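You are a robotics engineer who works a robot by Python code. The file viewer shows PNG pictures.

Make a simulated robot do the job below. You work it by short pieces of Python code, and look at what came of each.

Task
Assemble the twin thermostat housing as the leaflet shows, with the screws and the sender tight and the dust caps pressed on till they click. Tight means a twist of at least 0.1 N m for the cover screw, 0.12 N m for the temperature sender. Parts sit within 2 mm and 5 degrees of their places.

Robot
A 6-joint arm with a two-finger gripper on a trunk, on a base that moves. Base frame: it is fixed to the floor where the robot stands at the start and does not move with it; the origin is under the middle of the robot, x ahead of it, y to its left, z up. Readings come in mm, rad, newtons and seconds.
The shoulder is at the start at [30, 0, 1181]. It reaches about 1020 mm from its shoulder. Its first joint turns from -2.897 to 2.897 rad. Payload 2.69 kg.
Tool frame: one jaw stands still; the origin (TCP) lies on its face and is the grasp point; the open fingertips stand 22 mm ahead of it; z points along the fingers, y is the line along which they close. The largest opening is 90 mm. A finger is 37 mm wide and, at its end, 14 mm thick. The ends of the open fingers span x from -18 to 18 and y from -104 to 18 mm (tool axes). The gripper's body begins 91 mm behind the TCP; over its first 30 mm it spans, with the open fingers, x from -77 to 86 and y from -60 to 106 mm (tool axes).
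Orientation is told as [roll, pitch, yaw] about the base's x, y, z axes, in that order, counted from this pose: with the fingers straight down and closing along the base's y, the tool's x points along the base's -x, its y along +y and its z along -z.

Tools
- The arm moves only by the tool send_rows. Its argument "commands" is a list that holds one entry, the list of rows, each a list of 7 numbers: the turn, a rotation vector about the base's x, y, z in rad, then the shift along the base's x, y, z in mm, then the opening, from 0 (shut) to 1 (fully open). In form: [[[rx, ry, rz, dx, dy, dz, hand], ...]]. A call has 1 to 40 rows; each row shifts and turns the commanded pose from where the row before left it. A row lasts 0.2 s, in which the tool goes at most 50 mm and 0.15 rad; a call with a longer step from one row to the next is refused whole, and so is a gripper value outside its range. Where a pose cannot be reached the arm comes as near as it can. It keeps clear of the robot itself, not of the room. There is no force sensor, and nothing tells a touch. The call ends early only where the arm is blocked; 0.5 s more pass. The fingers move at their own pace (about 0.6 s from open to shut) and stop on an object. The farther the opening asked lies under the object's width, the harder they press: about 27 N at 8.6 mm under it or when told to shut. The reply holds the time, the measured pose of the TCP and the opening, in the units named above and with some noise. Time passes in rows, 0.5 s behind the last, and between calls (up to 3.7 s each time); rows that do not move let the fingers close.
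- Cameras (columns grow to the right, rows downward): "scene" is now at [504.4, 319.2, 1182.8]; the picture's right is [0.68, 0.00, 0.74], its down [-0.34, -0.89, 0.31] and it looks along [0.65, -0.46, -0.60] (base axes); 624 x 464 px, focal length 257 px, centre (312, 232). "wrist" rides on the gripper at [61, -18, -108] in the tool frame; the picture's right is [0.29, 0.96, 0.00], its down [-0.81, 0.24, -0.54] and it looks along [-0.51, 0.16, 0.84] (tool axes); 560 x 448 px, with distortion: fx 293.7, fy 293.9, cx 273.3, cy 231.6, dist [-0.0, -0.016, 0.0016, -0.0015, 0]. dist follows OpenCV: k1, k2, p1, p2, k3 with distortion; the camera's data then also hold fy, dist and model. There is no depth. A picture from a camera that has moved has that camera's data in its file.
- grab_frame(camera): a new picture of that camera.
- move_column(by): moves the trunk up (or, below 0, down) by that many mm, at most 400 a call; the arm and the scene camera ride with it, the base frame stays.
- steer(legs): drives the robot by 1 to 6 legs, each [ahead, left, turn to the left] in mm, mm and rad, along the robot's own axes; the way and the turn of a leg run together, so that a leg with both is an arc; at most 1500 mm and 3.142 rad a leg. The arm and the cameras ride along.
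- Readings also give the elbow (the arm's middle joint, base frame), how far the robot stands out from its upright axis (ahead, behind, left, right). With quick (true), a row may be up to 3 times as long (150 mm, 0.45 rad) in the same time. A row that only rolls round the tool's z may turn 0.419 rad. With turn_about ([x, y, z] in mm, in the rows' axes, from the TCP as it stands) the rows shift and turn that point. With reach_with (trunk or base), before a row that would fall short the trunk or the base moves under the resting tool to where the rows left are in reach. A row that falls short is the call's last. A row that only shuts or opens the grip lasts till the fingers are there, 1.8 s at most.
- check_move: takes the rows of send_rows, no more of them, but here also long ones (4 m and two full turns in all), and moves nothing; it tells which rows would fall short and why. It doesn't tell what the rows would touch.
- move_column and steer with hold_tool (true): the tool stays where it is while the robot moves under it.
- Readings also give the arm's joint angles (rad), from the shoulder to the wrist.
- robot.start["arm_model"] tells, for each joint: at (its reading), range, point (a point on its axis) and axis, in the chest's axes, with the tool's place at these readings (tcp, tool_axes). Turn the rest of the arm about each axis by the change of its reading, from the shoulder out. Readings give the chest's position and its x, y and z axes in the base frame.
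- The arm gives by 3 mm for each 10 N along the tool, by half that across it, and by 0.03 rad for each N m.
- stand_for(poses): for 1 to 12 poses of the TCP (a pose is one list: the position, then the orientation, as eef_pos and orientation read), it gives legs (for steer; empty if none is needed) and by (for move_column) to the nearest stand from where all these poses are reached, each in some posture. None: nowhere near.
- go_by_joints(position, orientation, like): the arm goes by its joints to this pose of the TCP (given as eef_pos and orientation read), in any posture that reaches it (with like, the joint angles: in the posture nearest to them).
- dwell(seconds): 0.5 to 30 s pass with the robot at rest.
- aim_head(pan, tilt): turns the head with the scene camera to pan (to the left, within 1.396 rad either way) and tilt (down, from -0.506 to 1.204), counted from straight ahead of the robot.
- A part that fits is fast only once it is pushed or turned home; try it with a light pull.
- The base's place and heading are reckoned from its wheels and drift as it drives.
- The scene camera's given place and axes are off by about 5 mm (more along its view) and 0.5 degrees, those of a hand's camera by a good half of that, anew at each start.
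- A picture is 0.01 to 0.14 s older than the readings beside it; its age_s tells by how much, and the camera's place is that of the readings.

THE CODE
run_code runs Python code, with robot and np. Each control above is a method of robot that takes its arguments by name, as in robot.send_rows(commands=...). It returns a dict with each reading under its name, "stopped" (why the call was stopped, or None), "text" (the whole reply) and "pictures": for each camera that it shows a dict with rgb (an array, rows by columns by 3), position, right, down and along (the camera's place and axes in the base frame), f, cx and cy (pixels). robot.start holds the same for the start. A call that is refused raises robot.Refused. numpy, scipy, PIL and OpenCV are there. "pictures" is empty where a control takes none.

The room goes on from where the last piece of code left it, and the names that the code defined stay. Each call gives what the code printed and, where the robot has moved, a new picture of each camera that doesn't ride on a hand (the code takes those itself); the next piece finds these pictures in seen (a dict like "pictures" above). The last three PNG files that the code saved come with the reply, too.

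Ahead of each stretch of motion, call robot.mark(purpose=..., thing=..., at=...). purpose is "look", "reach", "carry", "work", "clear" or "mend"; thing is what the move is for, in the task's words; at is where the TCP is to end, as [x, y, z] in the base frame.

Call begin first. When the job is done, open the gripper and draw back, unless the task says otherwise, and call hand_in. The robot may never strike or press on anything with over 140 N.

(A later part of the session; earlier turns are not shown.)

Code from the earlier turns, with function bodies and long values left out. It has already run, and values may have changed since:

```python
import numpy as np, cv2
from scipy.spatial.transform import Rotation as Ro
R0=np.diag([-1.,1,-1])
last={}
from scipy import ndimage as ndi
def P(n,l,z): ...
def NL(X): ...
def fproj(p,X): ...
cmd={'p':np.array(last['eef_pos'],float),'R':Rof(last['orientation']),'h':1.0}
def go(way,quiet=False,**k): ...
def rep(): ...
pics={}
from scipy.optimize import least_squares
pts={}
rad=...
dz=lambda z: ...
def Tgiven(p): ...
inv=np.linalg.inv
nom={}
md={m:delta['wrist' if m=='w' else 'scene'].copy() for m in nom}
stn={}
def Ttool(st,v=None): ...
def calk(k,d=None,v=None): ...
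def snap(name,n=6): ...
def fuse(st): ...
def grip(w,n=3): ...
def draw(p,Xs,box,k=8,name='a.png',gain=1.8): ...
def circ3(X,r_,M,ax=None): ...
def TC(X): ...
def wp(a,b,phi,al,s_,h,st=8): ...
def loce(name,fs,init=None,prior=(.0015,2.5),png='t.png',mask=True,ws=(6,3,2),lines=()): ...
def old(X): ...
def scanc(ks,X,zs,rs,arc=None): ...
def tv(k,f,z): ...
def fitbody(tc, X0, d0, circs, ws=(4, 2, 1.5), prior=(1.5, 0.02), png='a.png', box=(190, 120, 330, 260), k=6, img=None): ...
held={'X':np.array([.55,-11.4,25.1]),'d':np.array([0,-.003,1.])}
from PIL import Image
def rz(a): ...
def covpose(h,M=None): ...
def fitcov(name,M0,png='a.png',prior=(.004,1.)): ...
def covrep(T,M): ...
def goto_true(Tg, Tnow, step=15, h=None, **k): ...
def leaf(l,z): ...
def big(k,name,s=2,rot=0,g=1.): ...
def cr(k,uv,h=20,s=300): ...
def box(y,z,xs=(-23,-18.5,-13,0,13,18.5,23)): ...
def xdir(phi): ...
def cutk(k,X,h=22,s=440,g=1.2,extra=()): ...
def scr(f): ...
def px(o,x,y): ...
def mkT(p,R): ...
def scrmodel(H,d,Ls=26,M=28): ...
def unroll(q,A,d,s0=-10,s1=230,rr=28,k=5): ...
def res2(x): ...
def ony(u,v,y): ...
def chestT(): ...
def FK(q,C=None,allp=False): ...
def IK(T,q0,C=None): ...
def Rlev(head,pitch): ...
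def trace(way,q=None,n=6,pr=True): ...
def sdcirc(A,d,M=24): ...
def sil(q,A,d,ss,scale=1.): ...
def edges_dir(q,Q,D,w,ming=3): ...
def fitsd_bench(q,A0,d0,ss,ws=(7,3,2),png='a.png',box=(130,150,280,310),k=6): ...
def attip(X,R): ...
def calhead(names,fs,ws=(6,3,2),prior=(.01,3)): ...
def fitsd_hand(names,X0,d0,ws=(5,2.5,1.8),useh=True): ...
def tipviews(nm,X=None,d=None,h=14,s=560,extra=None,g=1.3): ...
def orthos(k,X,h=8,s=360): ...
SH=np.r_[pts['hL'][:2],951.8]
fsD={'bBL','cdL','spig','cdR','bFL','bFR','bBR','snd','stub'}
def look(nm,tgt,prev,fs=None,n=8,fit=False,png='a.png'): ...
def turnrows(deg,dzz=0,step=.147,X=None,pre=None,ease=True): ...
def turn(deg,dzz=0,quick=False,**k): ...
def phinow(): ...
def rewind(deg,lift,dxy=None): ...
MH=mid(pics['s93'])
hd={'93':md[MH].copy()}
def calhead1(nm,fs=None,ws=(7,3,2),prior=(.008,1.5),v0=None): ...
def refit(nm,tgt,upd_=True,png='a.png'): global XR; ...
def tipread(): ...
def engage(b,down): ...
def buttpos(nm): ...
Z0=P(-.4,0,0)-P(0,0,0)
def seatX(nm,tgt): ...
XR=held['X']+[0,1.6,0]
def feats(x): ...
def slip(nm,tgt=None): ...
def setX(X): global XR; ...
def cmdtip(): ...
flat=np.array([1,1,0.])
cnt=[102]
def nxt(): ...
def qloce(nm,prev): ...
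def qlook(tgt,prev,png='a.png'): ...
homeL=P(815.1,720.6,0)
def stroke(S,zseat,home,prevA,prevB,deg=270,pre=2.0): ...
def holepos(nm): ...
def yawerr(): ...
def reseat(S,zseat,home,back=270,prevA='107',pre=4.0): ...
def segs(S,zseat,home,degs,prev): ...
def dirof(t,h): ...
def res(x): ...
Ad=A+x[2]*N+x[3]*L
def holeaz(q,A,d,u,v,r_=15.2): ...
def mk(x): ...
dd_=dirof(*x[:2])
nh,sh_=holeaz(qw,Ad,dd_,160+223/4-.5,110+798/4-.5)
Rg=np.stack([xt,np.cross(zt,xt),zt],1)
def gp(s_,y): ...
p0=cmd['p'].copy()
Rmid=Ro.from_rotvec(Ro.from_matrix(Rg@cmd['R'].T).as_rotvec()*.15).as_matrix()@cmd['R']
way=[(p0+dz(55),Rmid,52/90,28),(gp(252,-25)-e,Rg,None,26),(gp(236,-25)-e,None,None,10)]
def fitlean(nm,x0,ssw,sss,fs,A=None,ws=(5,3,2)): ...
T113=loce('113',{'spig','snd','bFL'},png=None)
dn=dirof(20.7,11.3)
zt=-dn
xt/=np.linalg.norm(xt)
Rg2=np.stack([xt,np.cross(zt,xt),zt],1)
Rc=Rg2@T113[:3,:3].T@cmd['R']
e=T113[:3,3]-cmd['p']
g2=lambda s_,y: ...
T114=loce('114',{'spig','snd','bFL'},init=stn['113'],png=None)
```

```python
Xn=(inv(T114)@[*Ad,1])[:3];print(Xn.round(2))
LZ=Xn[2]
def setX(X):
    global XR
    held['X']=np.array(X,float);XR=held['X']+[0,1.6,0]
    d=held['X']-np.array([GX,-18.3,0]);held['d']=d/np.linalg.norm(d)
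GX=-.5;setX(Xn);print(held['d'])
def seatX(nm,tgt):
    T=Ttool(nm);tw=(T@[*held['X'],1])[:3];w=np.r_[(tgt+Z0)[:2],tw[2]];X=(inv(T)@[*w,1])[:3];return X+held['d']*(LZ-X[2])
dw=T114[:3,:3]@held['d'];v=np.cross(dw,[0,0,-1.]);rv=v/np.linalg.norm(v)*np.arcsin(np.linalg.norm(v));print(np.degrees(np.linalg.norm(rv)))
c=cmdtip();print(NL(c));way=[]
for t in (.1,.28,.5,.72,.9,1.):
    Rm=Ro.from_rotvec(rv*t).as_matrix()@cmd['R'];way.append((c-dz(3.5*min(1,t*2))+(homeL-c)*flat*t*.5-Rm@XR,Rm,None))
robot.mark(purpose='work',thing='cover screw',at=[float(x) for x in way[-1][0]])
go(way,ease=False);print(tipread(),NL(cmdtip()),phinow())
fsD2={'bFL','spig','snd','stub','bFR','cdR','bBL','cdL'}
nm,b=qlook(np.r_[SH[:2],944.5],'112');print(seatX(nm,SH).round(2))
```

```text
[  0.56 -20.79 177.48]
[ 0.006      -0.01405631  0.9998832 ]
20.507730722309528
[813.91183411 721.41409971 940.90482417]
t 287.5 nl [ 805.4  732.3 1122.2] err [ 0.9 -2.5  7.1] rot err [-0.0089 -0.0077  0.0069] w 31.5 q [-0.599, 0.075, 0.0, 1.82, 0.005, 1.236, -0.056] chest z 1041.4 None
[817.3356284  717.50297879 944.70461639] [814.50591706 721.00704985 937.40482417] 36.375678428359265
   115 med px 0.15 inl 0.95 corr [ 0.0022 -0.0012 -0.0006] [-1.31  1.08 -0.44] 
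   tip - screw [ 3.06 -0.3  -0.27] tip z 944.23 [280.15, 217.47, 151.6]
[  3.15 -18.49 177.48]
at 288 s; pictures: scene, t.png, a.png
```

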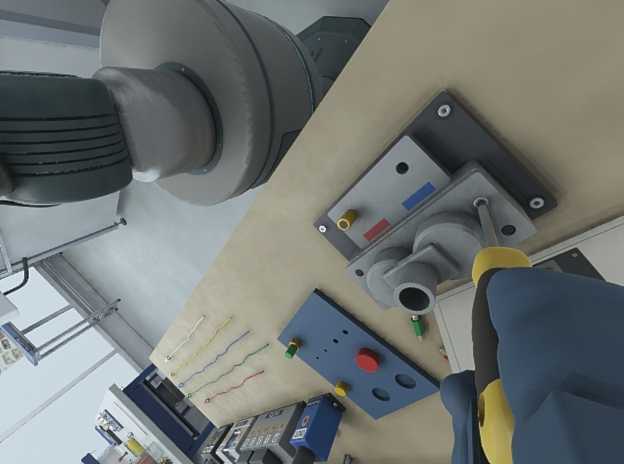

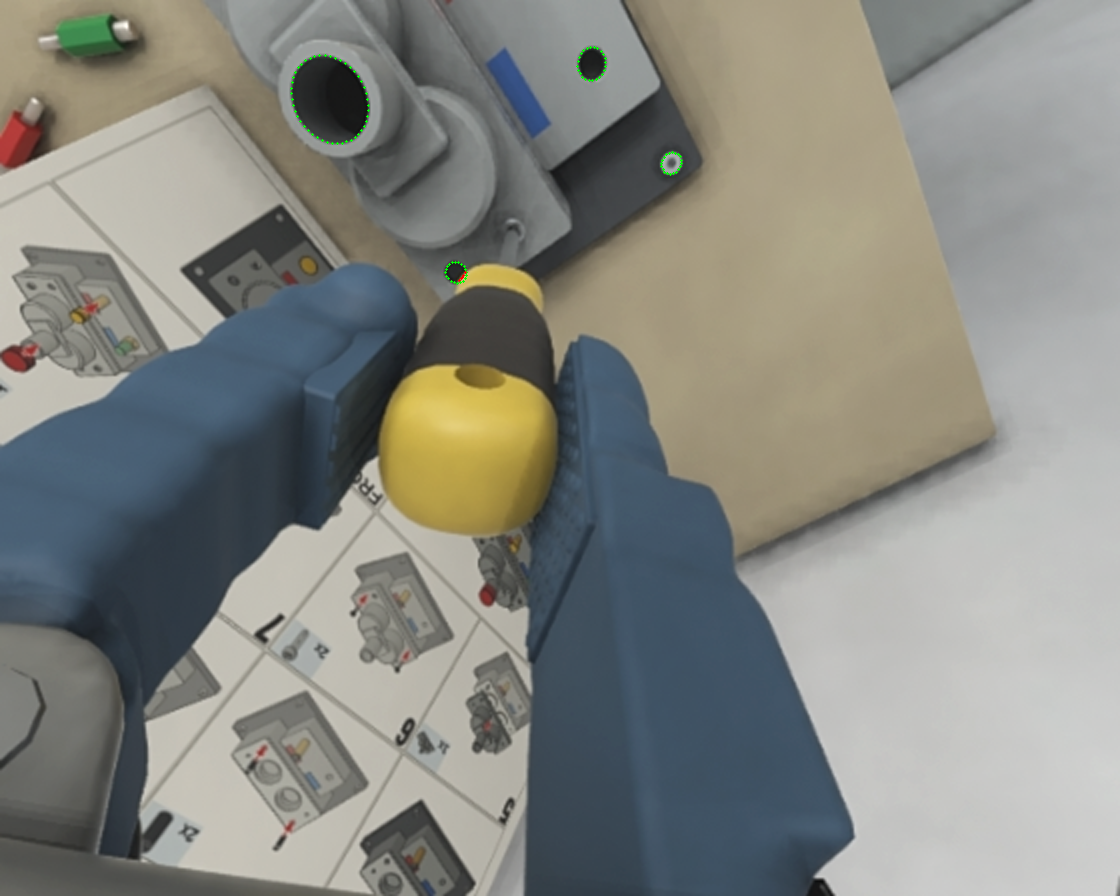

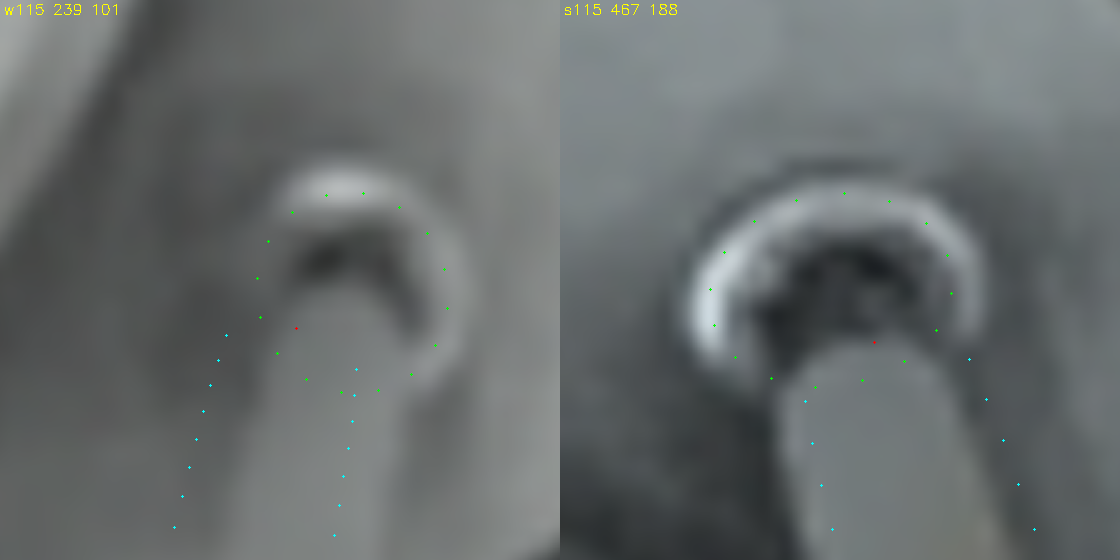

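```python
def twist(nm):
    g=pics['w'+nm]['rgb'].astype(float);y=(g[...,0]+g[...,1]-2*g[...,2])
    # hole: dark patch inside the yellow butt
    sub=y[178:200,215:265];row=ndi.uniform_filter1d(sub,1,axis=0)
    m=y>.55*np.percentile(y[205:255,205:265],50)
    lab,_=ndi.label(m);mm=lab==lab[230,235]
    hull=np.zeros(m.shape,np.uint8);cv2.fillConvexPoly(hull,cv2.convexHull(np.argwhere(mm)[:,::-1].astype(np.int32)),1)
    hull=ndi.binary_erosion(hull,iterations=2)
    ref=np.percentile(y[200:215,215:260],60);w=np.clip(.8-y/ref,0,None)*hull;w[205:]=0;w[:,:208]=0;w[:,270:]=0
    vv,uu=np.indices(w.shape);hu=(w*uu).sum()/w.sum();hv=(w*vv).sum()/w.sum()
    cu=np.mean([np.mean(np.where(mm[v_])[0]) for v_ in range(212,232)])
    return round(float(hu-cu),2),round(float(hv),2),round(float(cu),2)
print(twist('114'),twist('115'))
setX(seatX('115',SH));print(NL(cmdtip()))
def nudge(deg,home=None,dzz=0):
    turn(-deg,dzz,pre=None if home is None else (home-cmdtip())*flat)
    nm=nxt();snap(nm,4);tw=twist(nm);print('    ',nm,'twist',tw,'yaw err %.4f'%yawerr(),'w',last['width']);return nm,tw
t0=twist('115')[0]
nm,tw=nudge(4,homeL)
for i in range(4):
    if abs(tw[0]-t0)>1.5 or yawerr()>.016: break
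    nm,tw=nudge(5)
big('w'+nm,'a.png')
```

```text
(5.11, 186.98, 233.95) (4.52, 188.19, 232.38)
[811.05293727 721.33025111 937.42593458]
t 288.2 nl [ 809.4  731.4 1121.6] err [-0.1 -3.1  6.5] rot err [0.0041 0.0005 0.0127] w 31.5 q [-0.585, 0.084, 0.0, 1.808, 0.017, 1.244, -0.009] chest z 1041.4 None
  tip by reading [814.9 718.2 943.9] cmd [815.1 720.6 937.4] phi 32.4
     116 twist (4.59, 188.42, 231.97) yaw err 0.0127 w 31.5
t 288.9 nl [ 812.3  732.2 1122.5] err [ 1.6 -2.8  7.4] rot err [-0.0003  0.0024  0.032 ] w 32.3 q [-0.586, 0.089, 0.0, 1.803, 0.012, 1.246, 0.065] chest z 1041.4 None
  tip by reading [816.8 717.8 944.8] cmd [815.1 720.6 937.4] phi 27.4
     117 twist (3.16, 191.03, 229.72) yaw err 0.0320 w 32.3
at 289 s; pictures: scene, a.png
```

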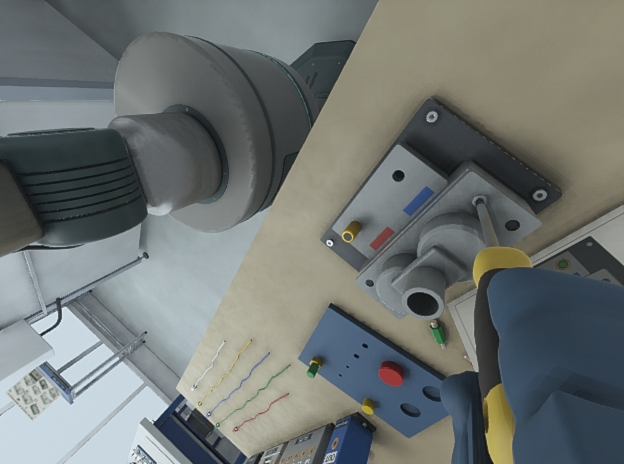

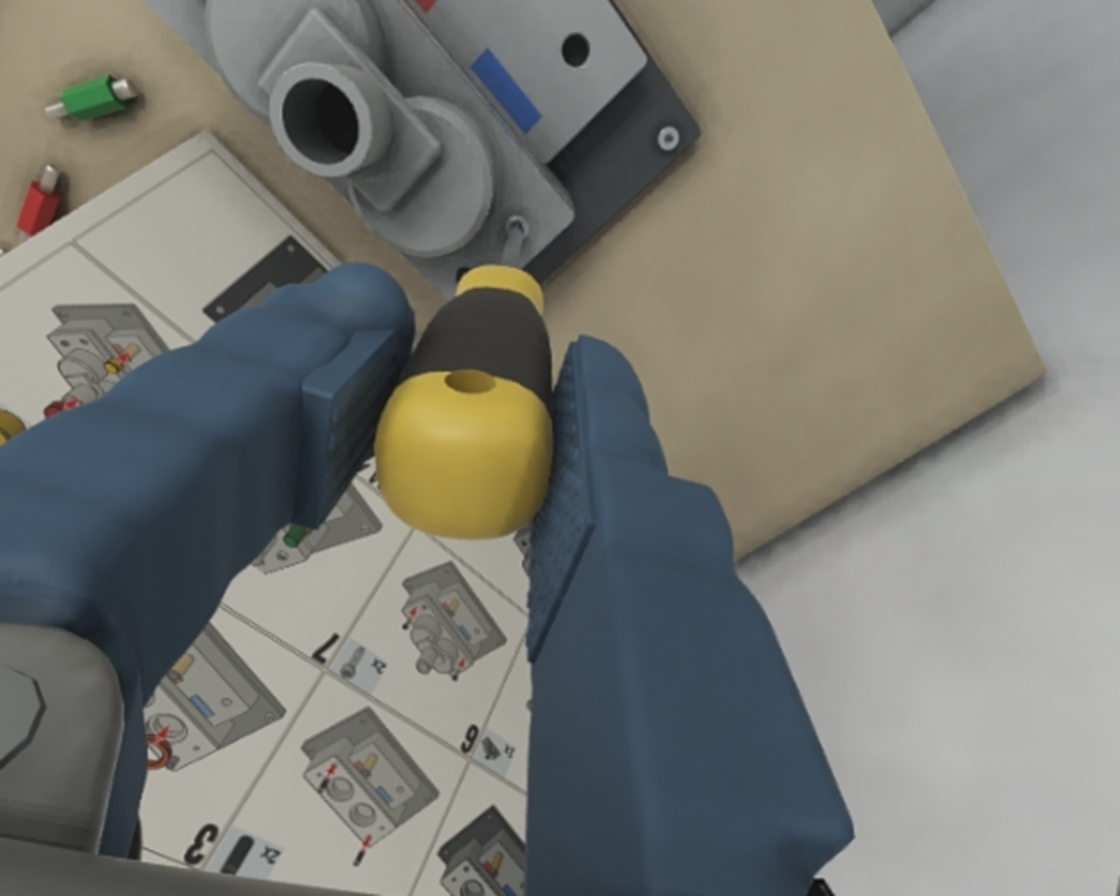

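```python
SR=np.r_[pts['hR'][:2],951.8]
for nm in ('98','100','101','104','107','110'):
    if nm not in hd: calhead1(nm)
ims=[orthos(k,SR,s=280) for k in ('w98','w100','w104','w107','w110')]
ims2=[]
for nm in ('98','100','104','107','110'):
    md[MH]=hd[nm];ims2.append(orthos('s'+nm,SR,s=280))
av=lambda L_:np.mean(L_,0).astype(np.uint8)
Image.fromarray(np.vstack([np.hstack(ims),np.hstack(ims2)])).save('a.png')
Image.fromarray(np.hstack([av(ims),av(ims2)])).resize((1120,560)).save('b.png')
```

```text
head cal [ 0.008  -0.0003  0.0002] [0.1  1.45 8.2 ] med 0.13 ['spig', 'stub', 'bFL', 'cdR', 'cdL', 'snd']
head cal [0.0079 0.     0.0006] [0.01 1.39 8.28] med 0.12 ['spig', 'stub', 'bFL', 'cdR', 'cdL', 'snd']
head cal [ 0.008  -0.0013  0.    ] [0.28 1.46 8.02] med 0.14 ['spig', 'stub', 'bFL', 'cdR', 'cdL', 'snd']
at 289 s; pictures: a.png, b.png
```

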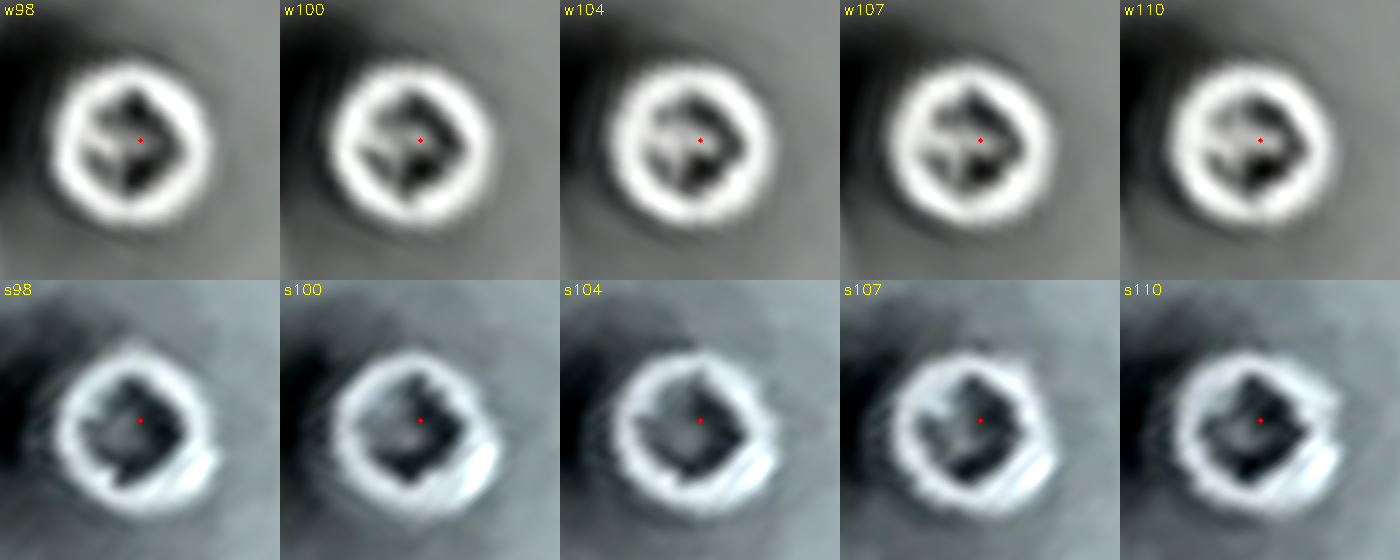

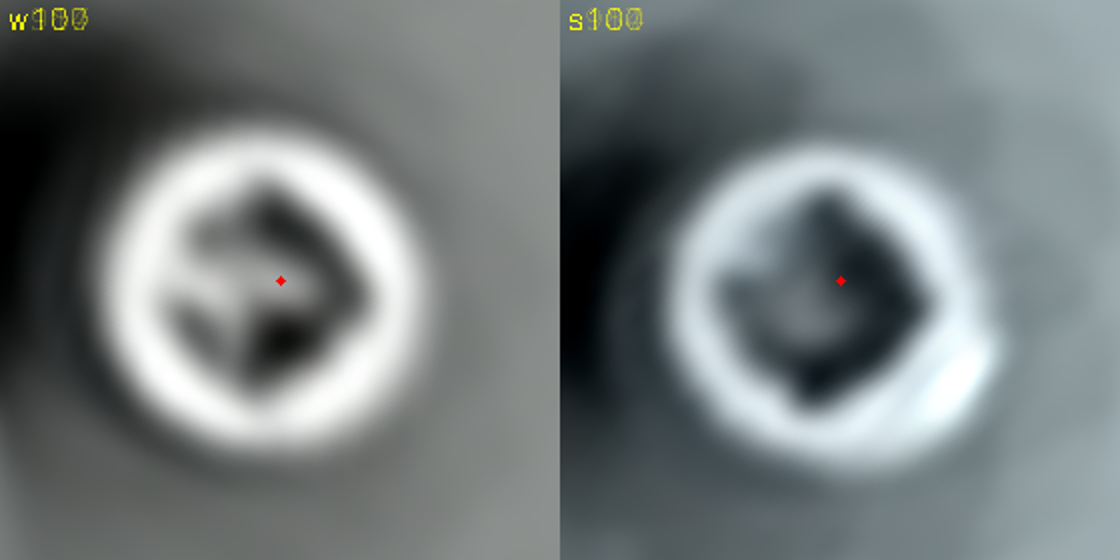

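```python
off=P(-1.0,-2.4,4.0)-P(0,0,0)      # true minus commanded, at the tip
def tipway(lst):
    out=[]
    for X,ph,st_ in lst:
        R=Ro.from_rotvec([0,0,np.radians(ph-ph0)]).as_matrix()@R0;out.append((np.array(X)-R@XR,R,None,st_))
    return out
ph0=phinow();R0=cmd['R'].copy();c=cmdtip()
SR=np.r_[(pts['hR']+P(-.2,.25,0)-P(0,0,0))[:2],951.5]
way=tipway([(c+dz(1),ph0+2.5,5),(c+dz(14),ph0+2.5,7),(P(813,722,985)-off,ph0+22,20),(P(790,668,993)-off,ph0+66,25),(P(794,618,993)-off,ph0+102,25),(P(830,568,986)-off,ph0+138,25),(SR+dz(6)-off,176,12)])
robot.mark(purpose='carry',thing='screwdriver',at=[float(x) for x in way[-1][0]])
go(way,astep=.145,ease=True)
tgt=np.r_[SR[:2],948.6]
nm,b=qlook(tgt,'95');print(nm)
```

```text
t 294.4 nl [ 830.5  556.5 1135.3] err [-0.1 -2.8  4.1] rot err [-0.0116  0.0126  0.1611] w 32.3 q [-0.192, -0.028, 0.0, 1.899, -0.012, 1.278, -2.887] chest z 1040.6 None
   118 med px 0.26 inl 0.62 corr [ 0.0008  0.0002 -0.0009] [-0.58 -3.19  1.56] 
   tip - screw [-3.55 -4.18 10.33] tip z 958.93 [281.03, 209.19, 155.32]
118
at 294 s; pictures: scene, t.png, a.png
```

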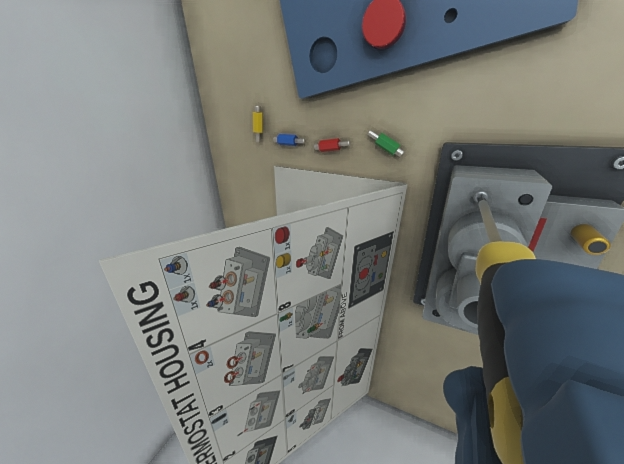

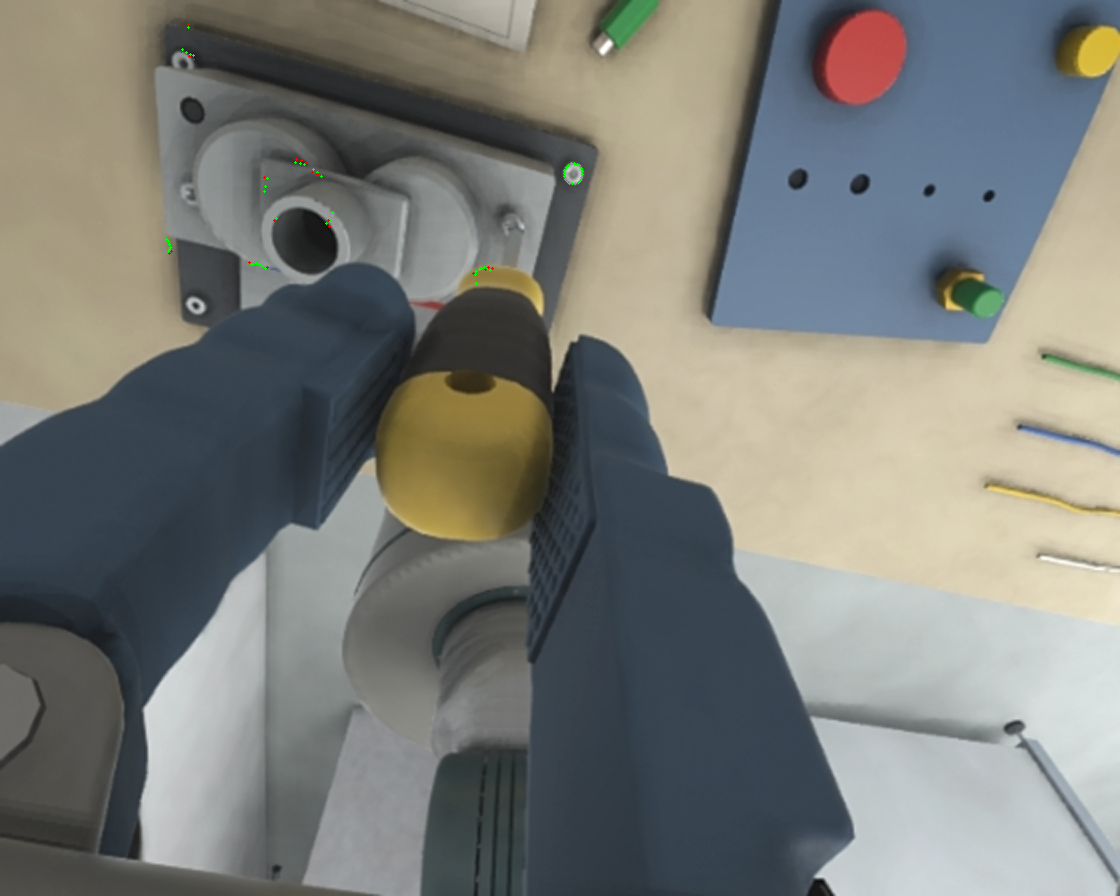

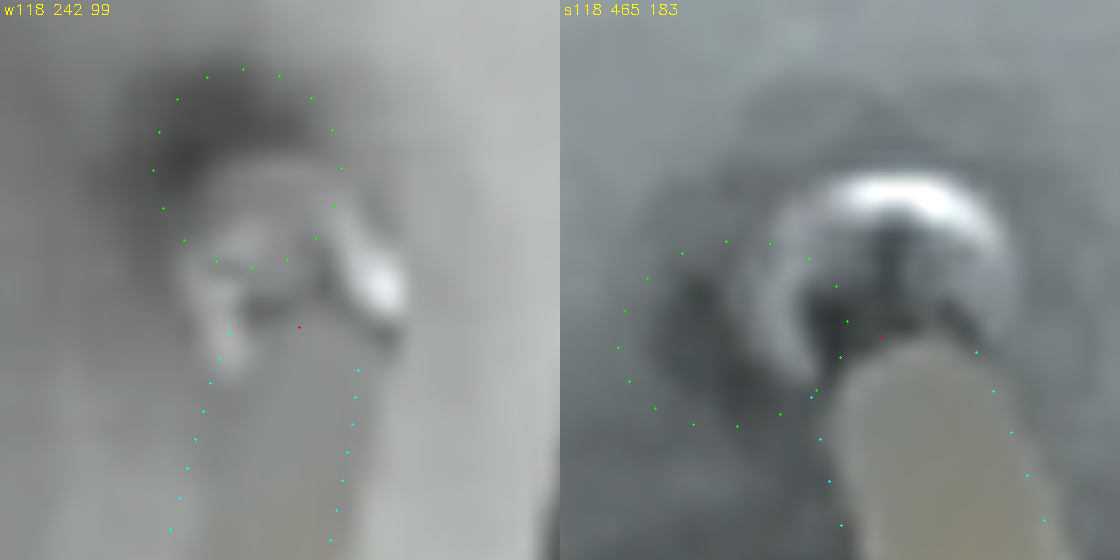

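```python
print(last['text'])
A_=FK(last['joint angles']);print(Ro.from_matrix(A_[:3,:3]@cmd['R'].T).as_rotvec(),NL(A_[:3,3]),phinow())
p=pics['w118'];print(p['position'],p['along'],p['right'])
Tw=Tgiven(p)@inv(nom['w']);print(Ro.from_matrix(Tw[:3,:3]@cmd['R'].T).as_rotvec(),NL(Tw[:3,3]))
```

```text
time: 294.4
eef_pos: [963.3, 267.2, 1135.3]
orientation: [0.016, -0.006, 2.755]
width: 32.3
joint angles: [-0.192, -0.028, 0.0, 1.899, -0.012, 1.278, -2.887]
elbow: [598.5, 319.5, 1445.6]
joints allow a turn about the tool's z of: [5.76, 0.0]
trunk travel left (down, up): [-110.0, 430.0]
robot x, y, heading: [542.5, 331.1, -0.333]
stands out: [510.0, 270.0, 270.0, 270.0]
chest position: [543.6, 333.9, 1040.6]
chest axes: [[0.9461, -0.3239, -0.0019], [0.3239, 0.9461, -0.0003], [0.0019, -0.0003, 1.0]]
head pan, tilt: [0.45, 0.499]
[0.00038423 0.00126097 0.00047455] [ 827.89787764  555.07214837 1137.19377251] 176.0
[1029.4  261.7 1241.8] [-0.5427  0.0434 -0.8388] [-0.096  -0.9954  0.0107]
[0.00179022 0.00427659 0.00038521] [ 833.12997662  556.21478007 1134.17601195]
at 294 s; pictures: none, as the robot has not moved
```

```python
R0=np.diag([-1.,1,-1])
def tipway(lst):
    out=[];ph_=phinow();Rs=cmd['R'].copy()
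    for X,ph,st_ in lst:
        R=Ro.from_rotvec([0,0,np.radians(ph-ph_)]).as_matrix()@Rs;out.append((np.array(X)-R@XR,R,None,st_))
    return out
fuse('118');rep()
T118=loce('118',fsD,init=stn['95'],png='t.png',prior=(.002,2))
calhead1('118');X118,d118=fitsd_hand(['118'],held['X'],held['d'],ws=(3.5,2.5,1.8),useh=False);print(held['X'])
b=(T118@[*X118,1])[:3]-tgt;print(NL(b))
Image.fromarray(tipviews('118',X118,extra=[(circ3(SR,4.4,16)[0],(0,255,0))])).save('a.png')
```

```text
t 294.4 nl [ 830.5  556.5 1135.3] err [-0.1 -2.8  4.1] rot err [-0.0025  0.0048  0.003 ] w 32.3 q [-0.192, -0.028, 0.0, 1.899, -0.012, 1.278, -2.887] chest z 1040.6 None
loce 118 {'bBL': 15, 'bBR': 20, 'bFL': 20, 'cdL': 20, 'spig': 47} med px 0.15 inl 0.99 corr [-0.0001 -0.0031 -0.0004] [-1.31 -1.95  0.11] 
  tcp [ 829.15  554.54 1135.41] vs cmd [-1.43 -4.7   4.24] [-0.0026  0.0018  0.0026]
head cal [ 0.009  -0.0015 -0.0004] [-0.2   2.25  8.89] med 0.13 ['spig', 'bBR', 'stub', 'bBL', 'cdR', 'cdL']
driver tip [  4.53 -17.64 177.48] dir [ 0.0257 -0.0055  0.9997] at grip [ -0.04 -16.65   0.06] med 0.24
[  3.15339307 -18.4866878  177.47666923]
[ 0.79715201 -2.17348397  9.0759348 ]
at 294 s; pictures: t.png, a.png
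```

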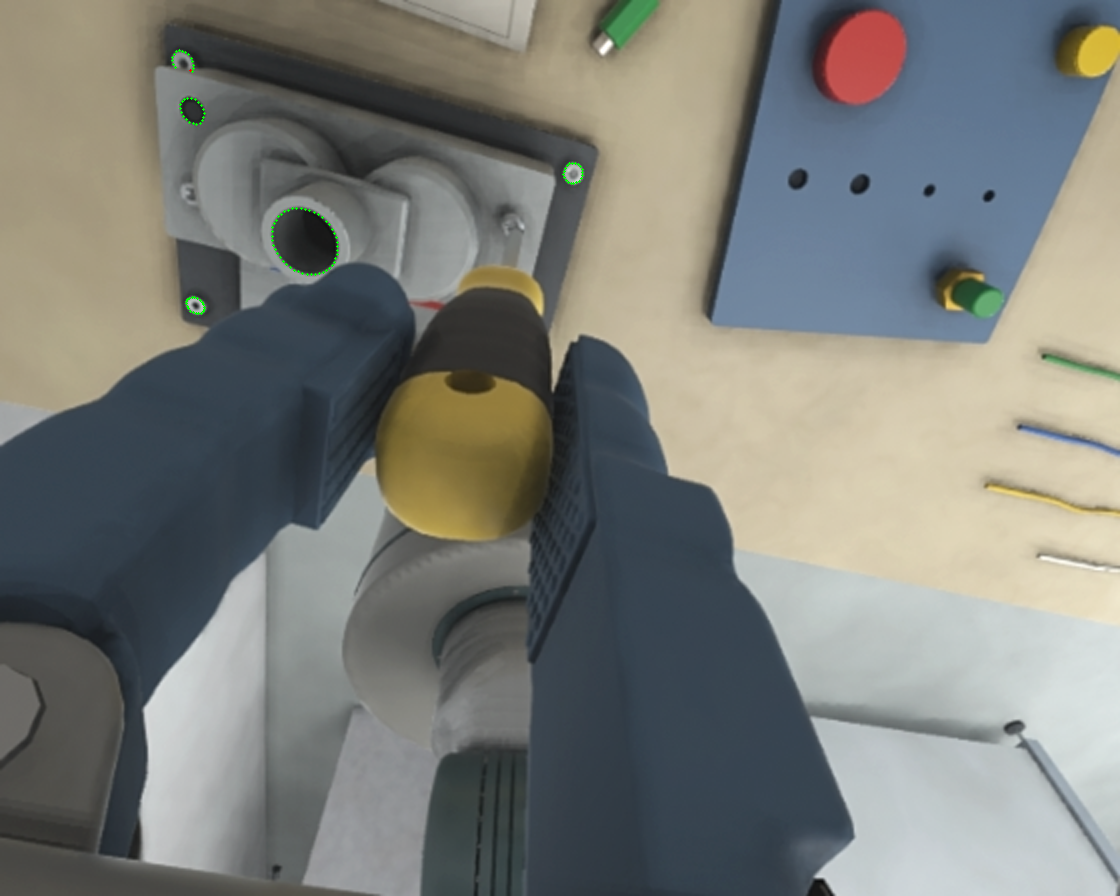

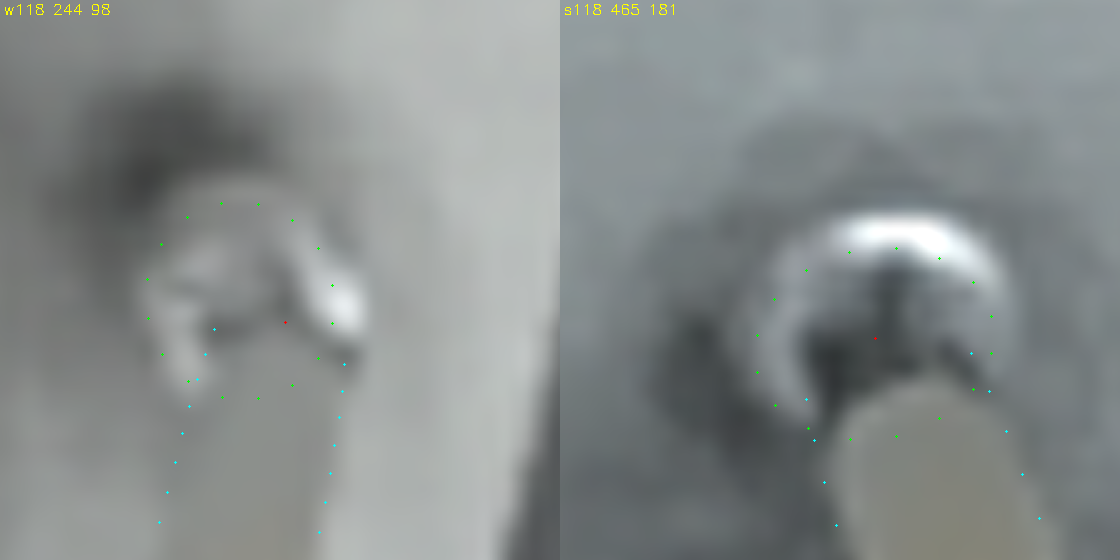

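```python
setX([4.4,-17.6,LZ]);Z0=np.zeros(3)
def engage(b,down):
    p1=cmd['p']-(b-Z0)*flat
    go([(p1-dz(min(4,down-8)),None,None),(p1-dz(down),None,None,2.9)],ease=False);print('  tip by reading',tipread().round(1))
robot.mark(purpose='work',thing='cover screw',at=[float(x) for x in cmd['p']-dz(13)])
engage(b*np.array([.95,.95,1]),12.6)
nm,b=qlook(tgt,'118');print(twist(nm),seatX(nm,SR).round(2),NL(cmdtip()))
```

```text
t 295.6 nl [ 831.7  557.2 1126.4] err [ 1.9 -4.1  7.8] rot err [ 0.0041  0.0076 -0.002 ] w 32.0 q [-0.194, -0.017, 0.0, 1.913, -0.009, 1.255, -2.883] chest z 1040.4 None
  tip by reading [835.1 571.1 948.7]
   119 med px 0.27 inl 0.83 corr [-0.0016 -0.0042  0.0007] [-1.4  -1.17  0.53] 
   tip - screw [1.32 0.05 0.65] tip z 949.25 [280.25, 205.04, 153.63]
(4.51, 191.25, 230.05) [  3.09 -17.45 177.48] [834.75195493 574.88373382 940.90748786]
at 296 s; pictures: scene, t.png, a.png
```

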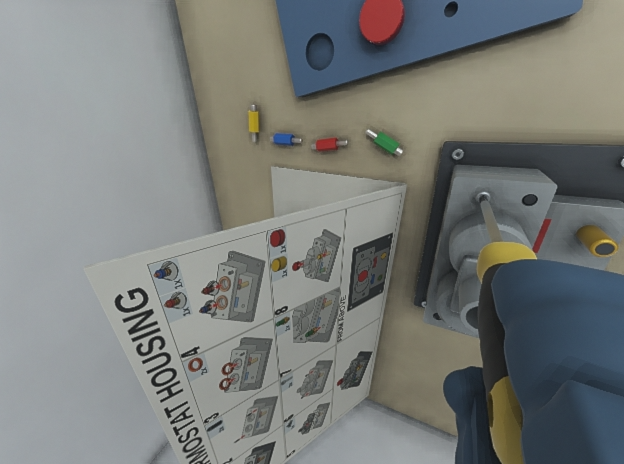

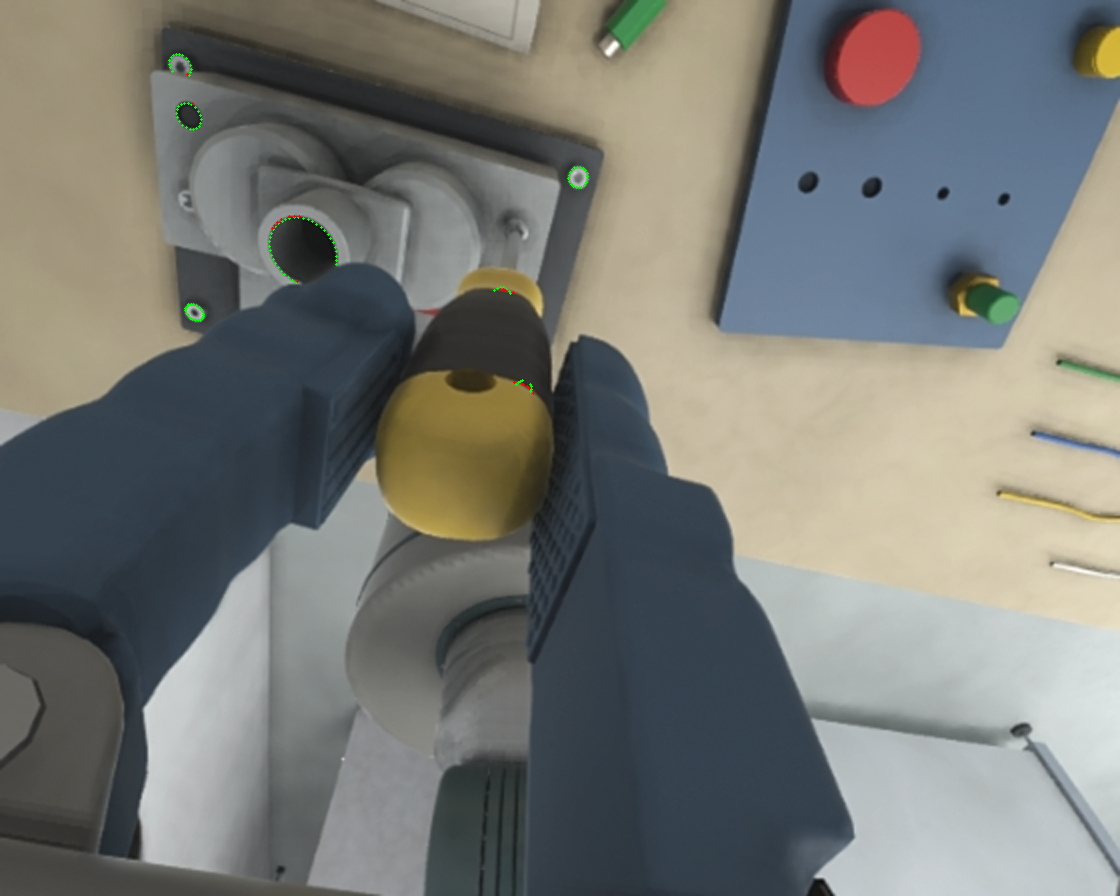

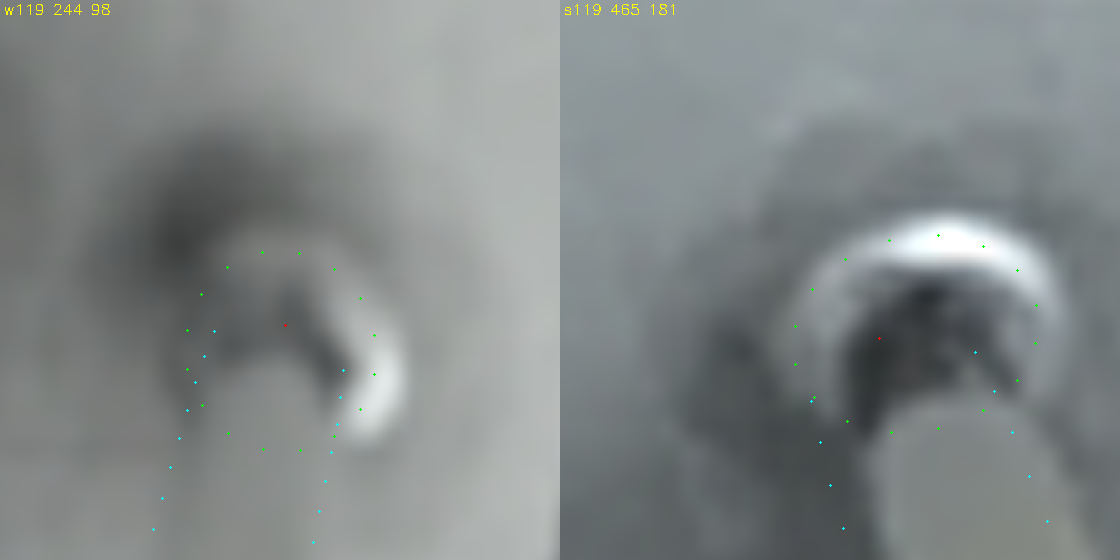

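```python
from matplotlib.path import Path as MP
occ=MP([(0,205),(130,140),(160,125),(200,128),(222,128),(275,128),(283,162),(320,165),(340,232),(362,240),(435,420),(410,448),(0,448)])
def visible(nm):
    q=calk('w'+nm);out=set()
    for f in fsD:
        uv=fproj(q,circ3(pts[f],rad[f][0]+1,12)[0])
        if occ.contains_points(uv).mean()<.3: out.add(f)
    return out
def qloce(nm,prev):
    import io,contextlib
    stn[nm]=stn[prev].copy();fs=visible(nm)
    with contextlib.redirect_stdout(io.StringIO()) as f: T=loce(nm,fs,png='t.png',mask=True,prior=(.002,2))
    s=f.getvalue();print('  ',nm,s[s.index('{'):].split('\n')[0]);return T
def qlook(tgt,prev,png='a.png'):
    nm=nxt();snap(nm,6);T=qloce(nm,prev);b=(T@[*held['X'],1])[:3]-tgt
    print('   tip - screw',NL(b).round(2),'tip z %.2f'%(tgt[2]+b[2]),twist(nm))
    Image.fromarray(tipviews(nm,extra=[(circ3(tgt+dz(2.5),4.4,16)[0],(0,255,0))])).save(png);return nm,b
qloce('119','118');print(seatX('119',SR).round(2),(Ttool('119')@[*held['X'],1])[2])
setX(seatX('119',SR));homeR=P(834.2,574.3,0)
turn(-327,-1.0,pre=(homeR-cmdtip())*flat);TOT=327
nm,b=qlook(tgt,'102','c.png');print(seatX(nm,SR).round(2))
```

```text
Traceback (most recent call last):
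  File "code186", line 1, in <module>
    from matplotlib.path import Path as MP
ModuleNotFoundError: No module named 'matplotlib'
at 296 s; pictures: none, as the robot has not moved
```

```python
occ=np.array([(0,205),(130,140),(160,125),(200,128),(222,128),(275,128),(283,162),(320,165),(340,232),(362,240),(435,420),(410,448),(0,448)],np.float32)
def visible(nm):
    q=calk('w'+nm);out=set()
    for f in fsD:
        uv=fproj(q,circ3(pts[f],rad[f][0]+1,12)[0])
        if np.mean([cv2.pointPolygonTest(occ,(float(u),float(v)),False)>0 for u,v in uv])<.3: out.add(f)
    return out
def qloce(nm,prev):
    import io,contextlib
    stn[nm]=stn[prev].copy();fs=visible(nm)
    with contextlib.redirect_stdout(io.StringIO()) as f: T=loce(nm,fs,png='t.png',mask=True,prior=(.002,2))
    s=f.getvalue();print('  ',nm,s[s.index('{'):].split('\n')[0]);return T
def qlook(tgt,prev,png='a.png'):
    nm=nxt();snap(nm,6);T=qloce(nm,prev);b=(T@[*held['X'],1])[:3]-tgt
    print('   tip - screw',NL(b).round(2),'tip z %.2f'%(tgt[2]+b[2]),twist(nm))
    Image.fromarray(tipviews(nm,extra=[(circ3(tgt+dz(2.5),4.4,16)[0],(0,255,0))])).save(png);return nm,b
qloce('119','118');print(seatX('119',SR).round(2),(Ttool('119')@[*held['X'],1])[2])
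setX(seatX('119',SR));homeR=P(834.2,574.3,0)
turn(-327,-1.0,pre=(homeR-cmdtip())*flat);TOT=327
nm,b=qlook(tgt,'102','c.png');print(seatX(nm,SR).round(2))
```

```text
119 {'bBL': 15, 'bBR': 20, 'cdL': 20} med px 0.18 inl 0.84 corr [-0.0002 -0.0007  0.0006] [-0.46 -1.18  0.49] 
[  2.82 -17.41 177.48] 949.1912905654467
t 304.0 nl [ 840.5  557.5 1125.4] err [ 1.7 -3.7  7.8] rot err [0.0096 0.0075 0.0112] w 32.0 q [-0.187, 0.002, 0.0, 1.897, -0.003, 1.248, 2.803] chest z 1040.3 None
  tip by reading [833.9 571.8 947.9] cmd [834.2 574.3 939.9] phi 209.0
   120 {'bBR': 20, 'bFL': 20, 'snd': 24, 'spig': 47} med px 0.16 inl 0.99 corr [-0.0002 -0.0051 -0.0005] [-0.64 -1.27  0.14] 
   tip - screw [ 0.06  0.74 -0.58] tip z 948.02 (5.08, 191.71, 229.93)
[  2.4  -16.8  177.48]
at 304 s; pictures: scene, t.png, c.png
```

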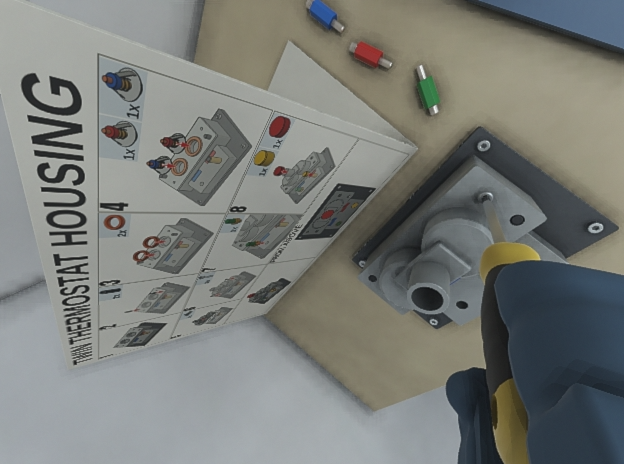

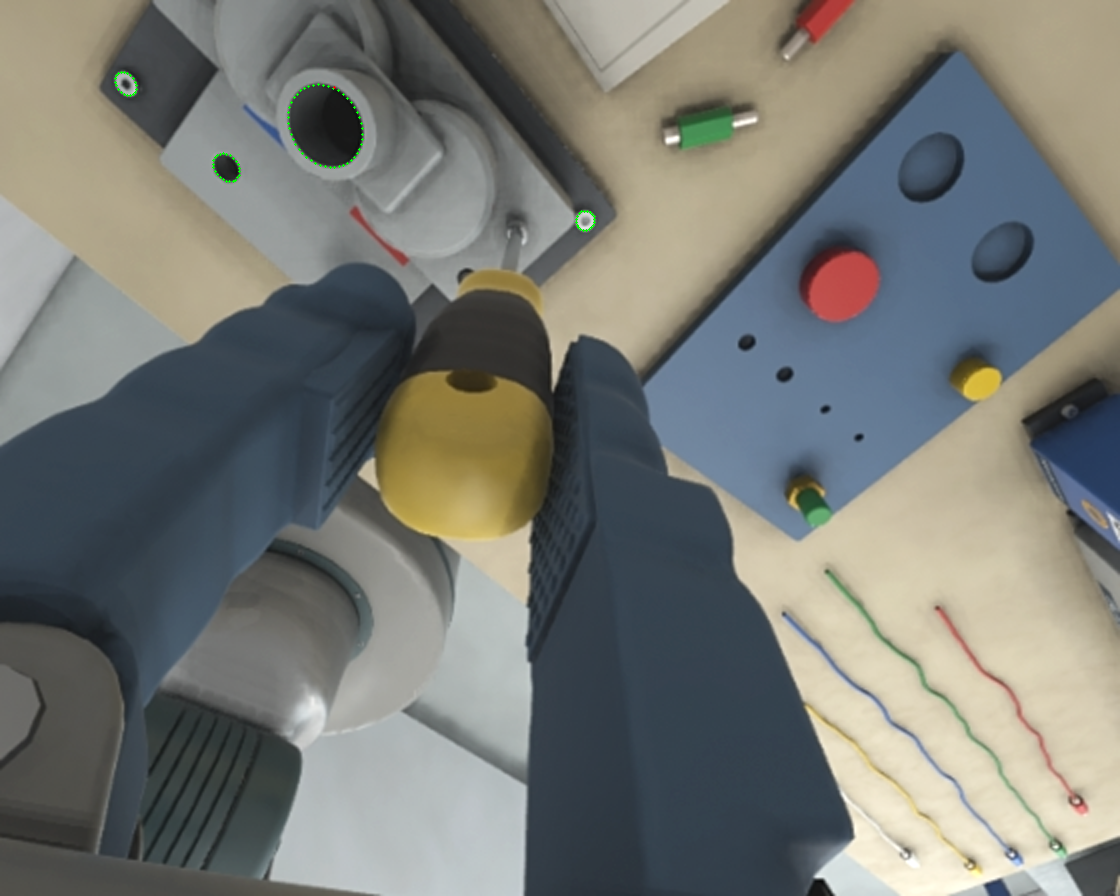

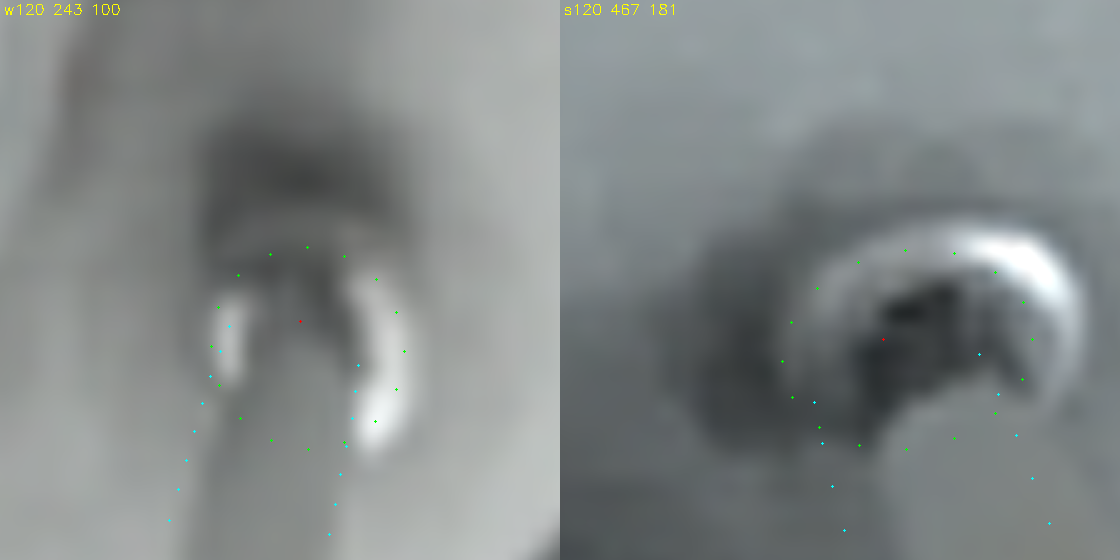

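```python
ZOFF=4.2
def reseat(S,zseat,home,prevA,back=270,pre=3.2):
    global ZOFF
    c=cmdtip();rewind(back,zseat+6.3-ZOFF-c[2],dxy=(home-c)*flat)
    tgt=np.r_[S[:2],zseat];nm,b=qlook(tgt,prevA,'a.png');ZOFF=zseat+b[2]-cmdtip()[2];print('   z offset %.1f'%ZOFF)
    p1=cmd['p']-(b-Z0)*flat*.9
    go([(p1-dz(1.),None,None),(p1-dz(b[2]+pre),None,None,2.9)],ease=False,quiet=True)
    nm,b=qlook(tgt,nm,'b.png');return nm,b
prevA,prevB,zs='101','120',948.0
for i in range(2):
    setX(seatX(prevB,SR))
    nm,b=reseat(SR,zs,homeR,prevA)
    if not(np.linalg.norm((b-Z0)[:2])<1.6 and b[2]<1.1): print('NOT SEATED');break
    prevA=nm
    turn(-270,-.7,pre=(homeR-cmdtip())*flat*.7);TOT+=270
    prevB,b=qlook(np.r_[SR[:2],zs],prevB,'c.png');zs+=b[2];print('   TOT',TOT,'in hand',seatX(prevB,SR).round(2),'yaw err %.4f'%yawerr())
    if last['width']<30 or yawerr()>.02: break
```

```text
t 309.3 nl [ 823.2  566.1 1132.5] err [ 1.4 -3.6  4.7] rot err [0.0013 0.0014 0.0019] w 32.0 q [-0.216, -0.037, 0.0, 1.916, 0.0, 1.274, -1.873] chest z 1040.1 None
  tip by reading [835.3 570.9 954.8] cmd [834.2 574.3 950.1] phi 119.0
   121 {'bBR': 20, 'bFR': 20, 'cdR': 20} med px 0.11 inl 0.98 corr [ 0.0001  0.     -0.0002] [-2.34 -0.31  0.82] 
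   tip - screw [ 0.98 -0.03  7.64] tip z 955.64 (4.01, 191.36, 232.4)
   z offset 5.5
   122 {'bBR': 20, 'bFR': 20, 'cdR': 20} med px 0.13 inl 1.00 corr [ 0.      0.0001 -0.0005] [-2.9  -0.62  1.34] 
   tip - screw [ 0.14 -0.03  0.17] tip z 948.17 (3.64, 191.36, 232.57)
t 317.9 nl [ 839.   559.4 1124. ] err [ 0.4 -2.5  7.8] rot err [0.0024 0.003  0.0072] w 32.0 q [-0.197, -0.005, 0.0, 1.906, -0.012, 1.241, 2.82] chest z 1041.2 None
  tip by reading [833.6 572.  946.4] cmd [833.9 574.3 938.6] phi 209.0
   123 {'bBR': 20, 'bFL': 20, 'snd': 24, 'spig': 47} med px 0.16 inl 0.98 corr [-0.0019 -0.0045  0.0002] [-1.28 -1.9   0.59] 
   tip - screw [-0.92  0.04 -1.07] tip z 946.93 (5.15, 191.9, 229.88)
   TOT 597 in hand [  3.18 -16.3  177.48] yaw err 0.0072
t 322.5 nl [ 823.1  566.9 1130.4] err [ 1.3 -3.7  5.1] rot err [0.0008 0.0043 0.0039] w 32.0 q [-0.216, -0.033, 0.0, 1.918, 0.0, 1.271, -1.874] chest z 1041.1 None
  tip by reading [834.7 570.5 952.7] cmd [834.2 574.3 947.7] phi 119.0
   124 {'bBR': 20, 'bFR': 20, 'cdR': 20} med px 0.13 inl 0.98 corr [-0.     -0.0004  0.0004] [-1.11 -0.4   0.77] 
   tip - screw [ 1.7  -0.45  6.52] tip z 953.45 (3.76, 191.58, 232.53)
   z offset 5.8
   125 {'bBR': 20, 'bFR': 20, 'cdR': 20} med px 0.12 inl 1.00 corr [-0.0002 -0.0002  0.0004] [-1.75 -0.7   1.52] 
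   tip - screw [-0.05 -0.28  0.52] tip z 947.45 (4.03, 191.59, 232.35)
t 330.9 nl [ 838.6  558.7 1124.3] err [ 1.1 -3.4  9.4] rot err [0.003  0.0052 0.0082] w 32.0 q [-0.194, -0.005, 0.0, 1.908, -0.01, 1.241, 2.815] chest z 1040.5 None
  tip by reading [833.7 571.2 946.7] cmd [833.7 574.4 937.3] phi 209.0
   126 {'bBR': 20, 'bFL': 20, 'snd': 24, 'spig': 47} med px 0.15 inl 0.95 corr [-0.0001 -0.0048  0.    ] [-0.87 -1.53 -0.37] 
   tip - screw [-0.42 -0.1  -0.63] tip z 946.30 (5.22, 192.0, 229.88)
   TOT 867 in hand [  3.59 -16.19 177.48] yaw err 0.0082
at 331 s; pictures: scene, b.png, t.png, c.png
```

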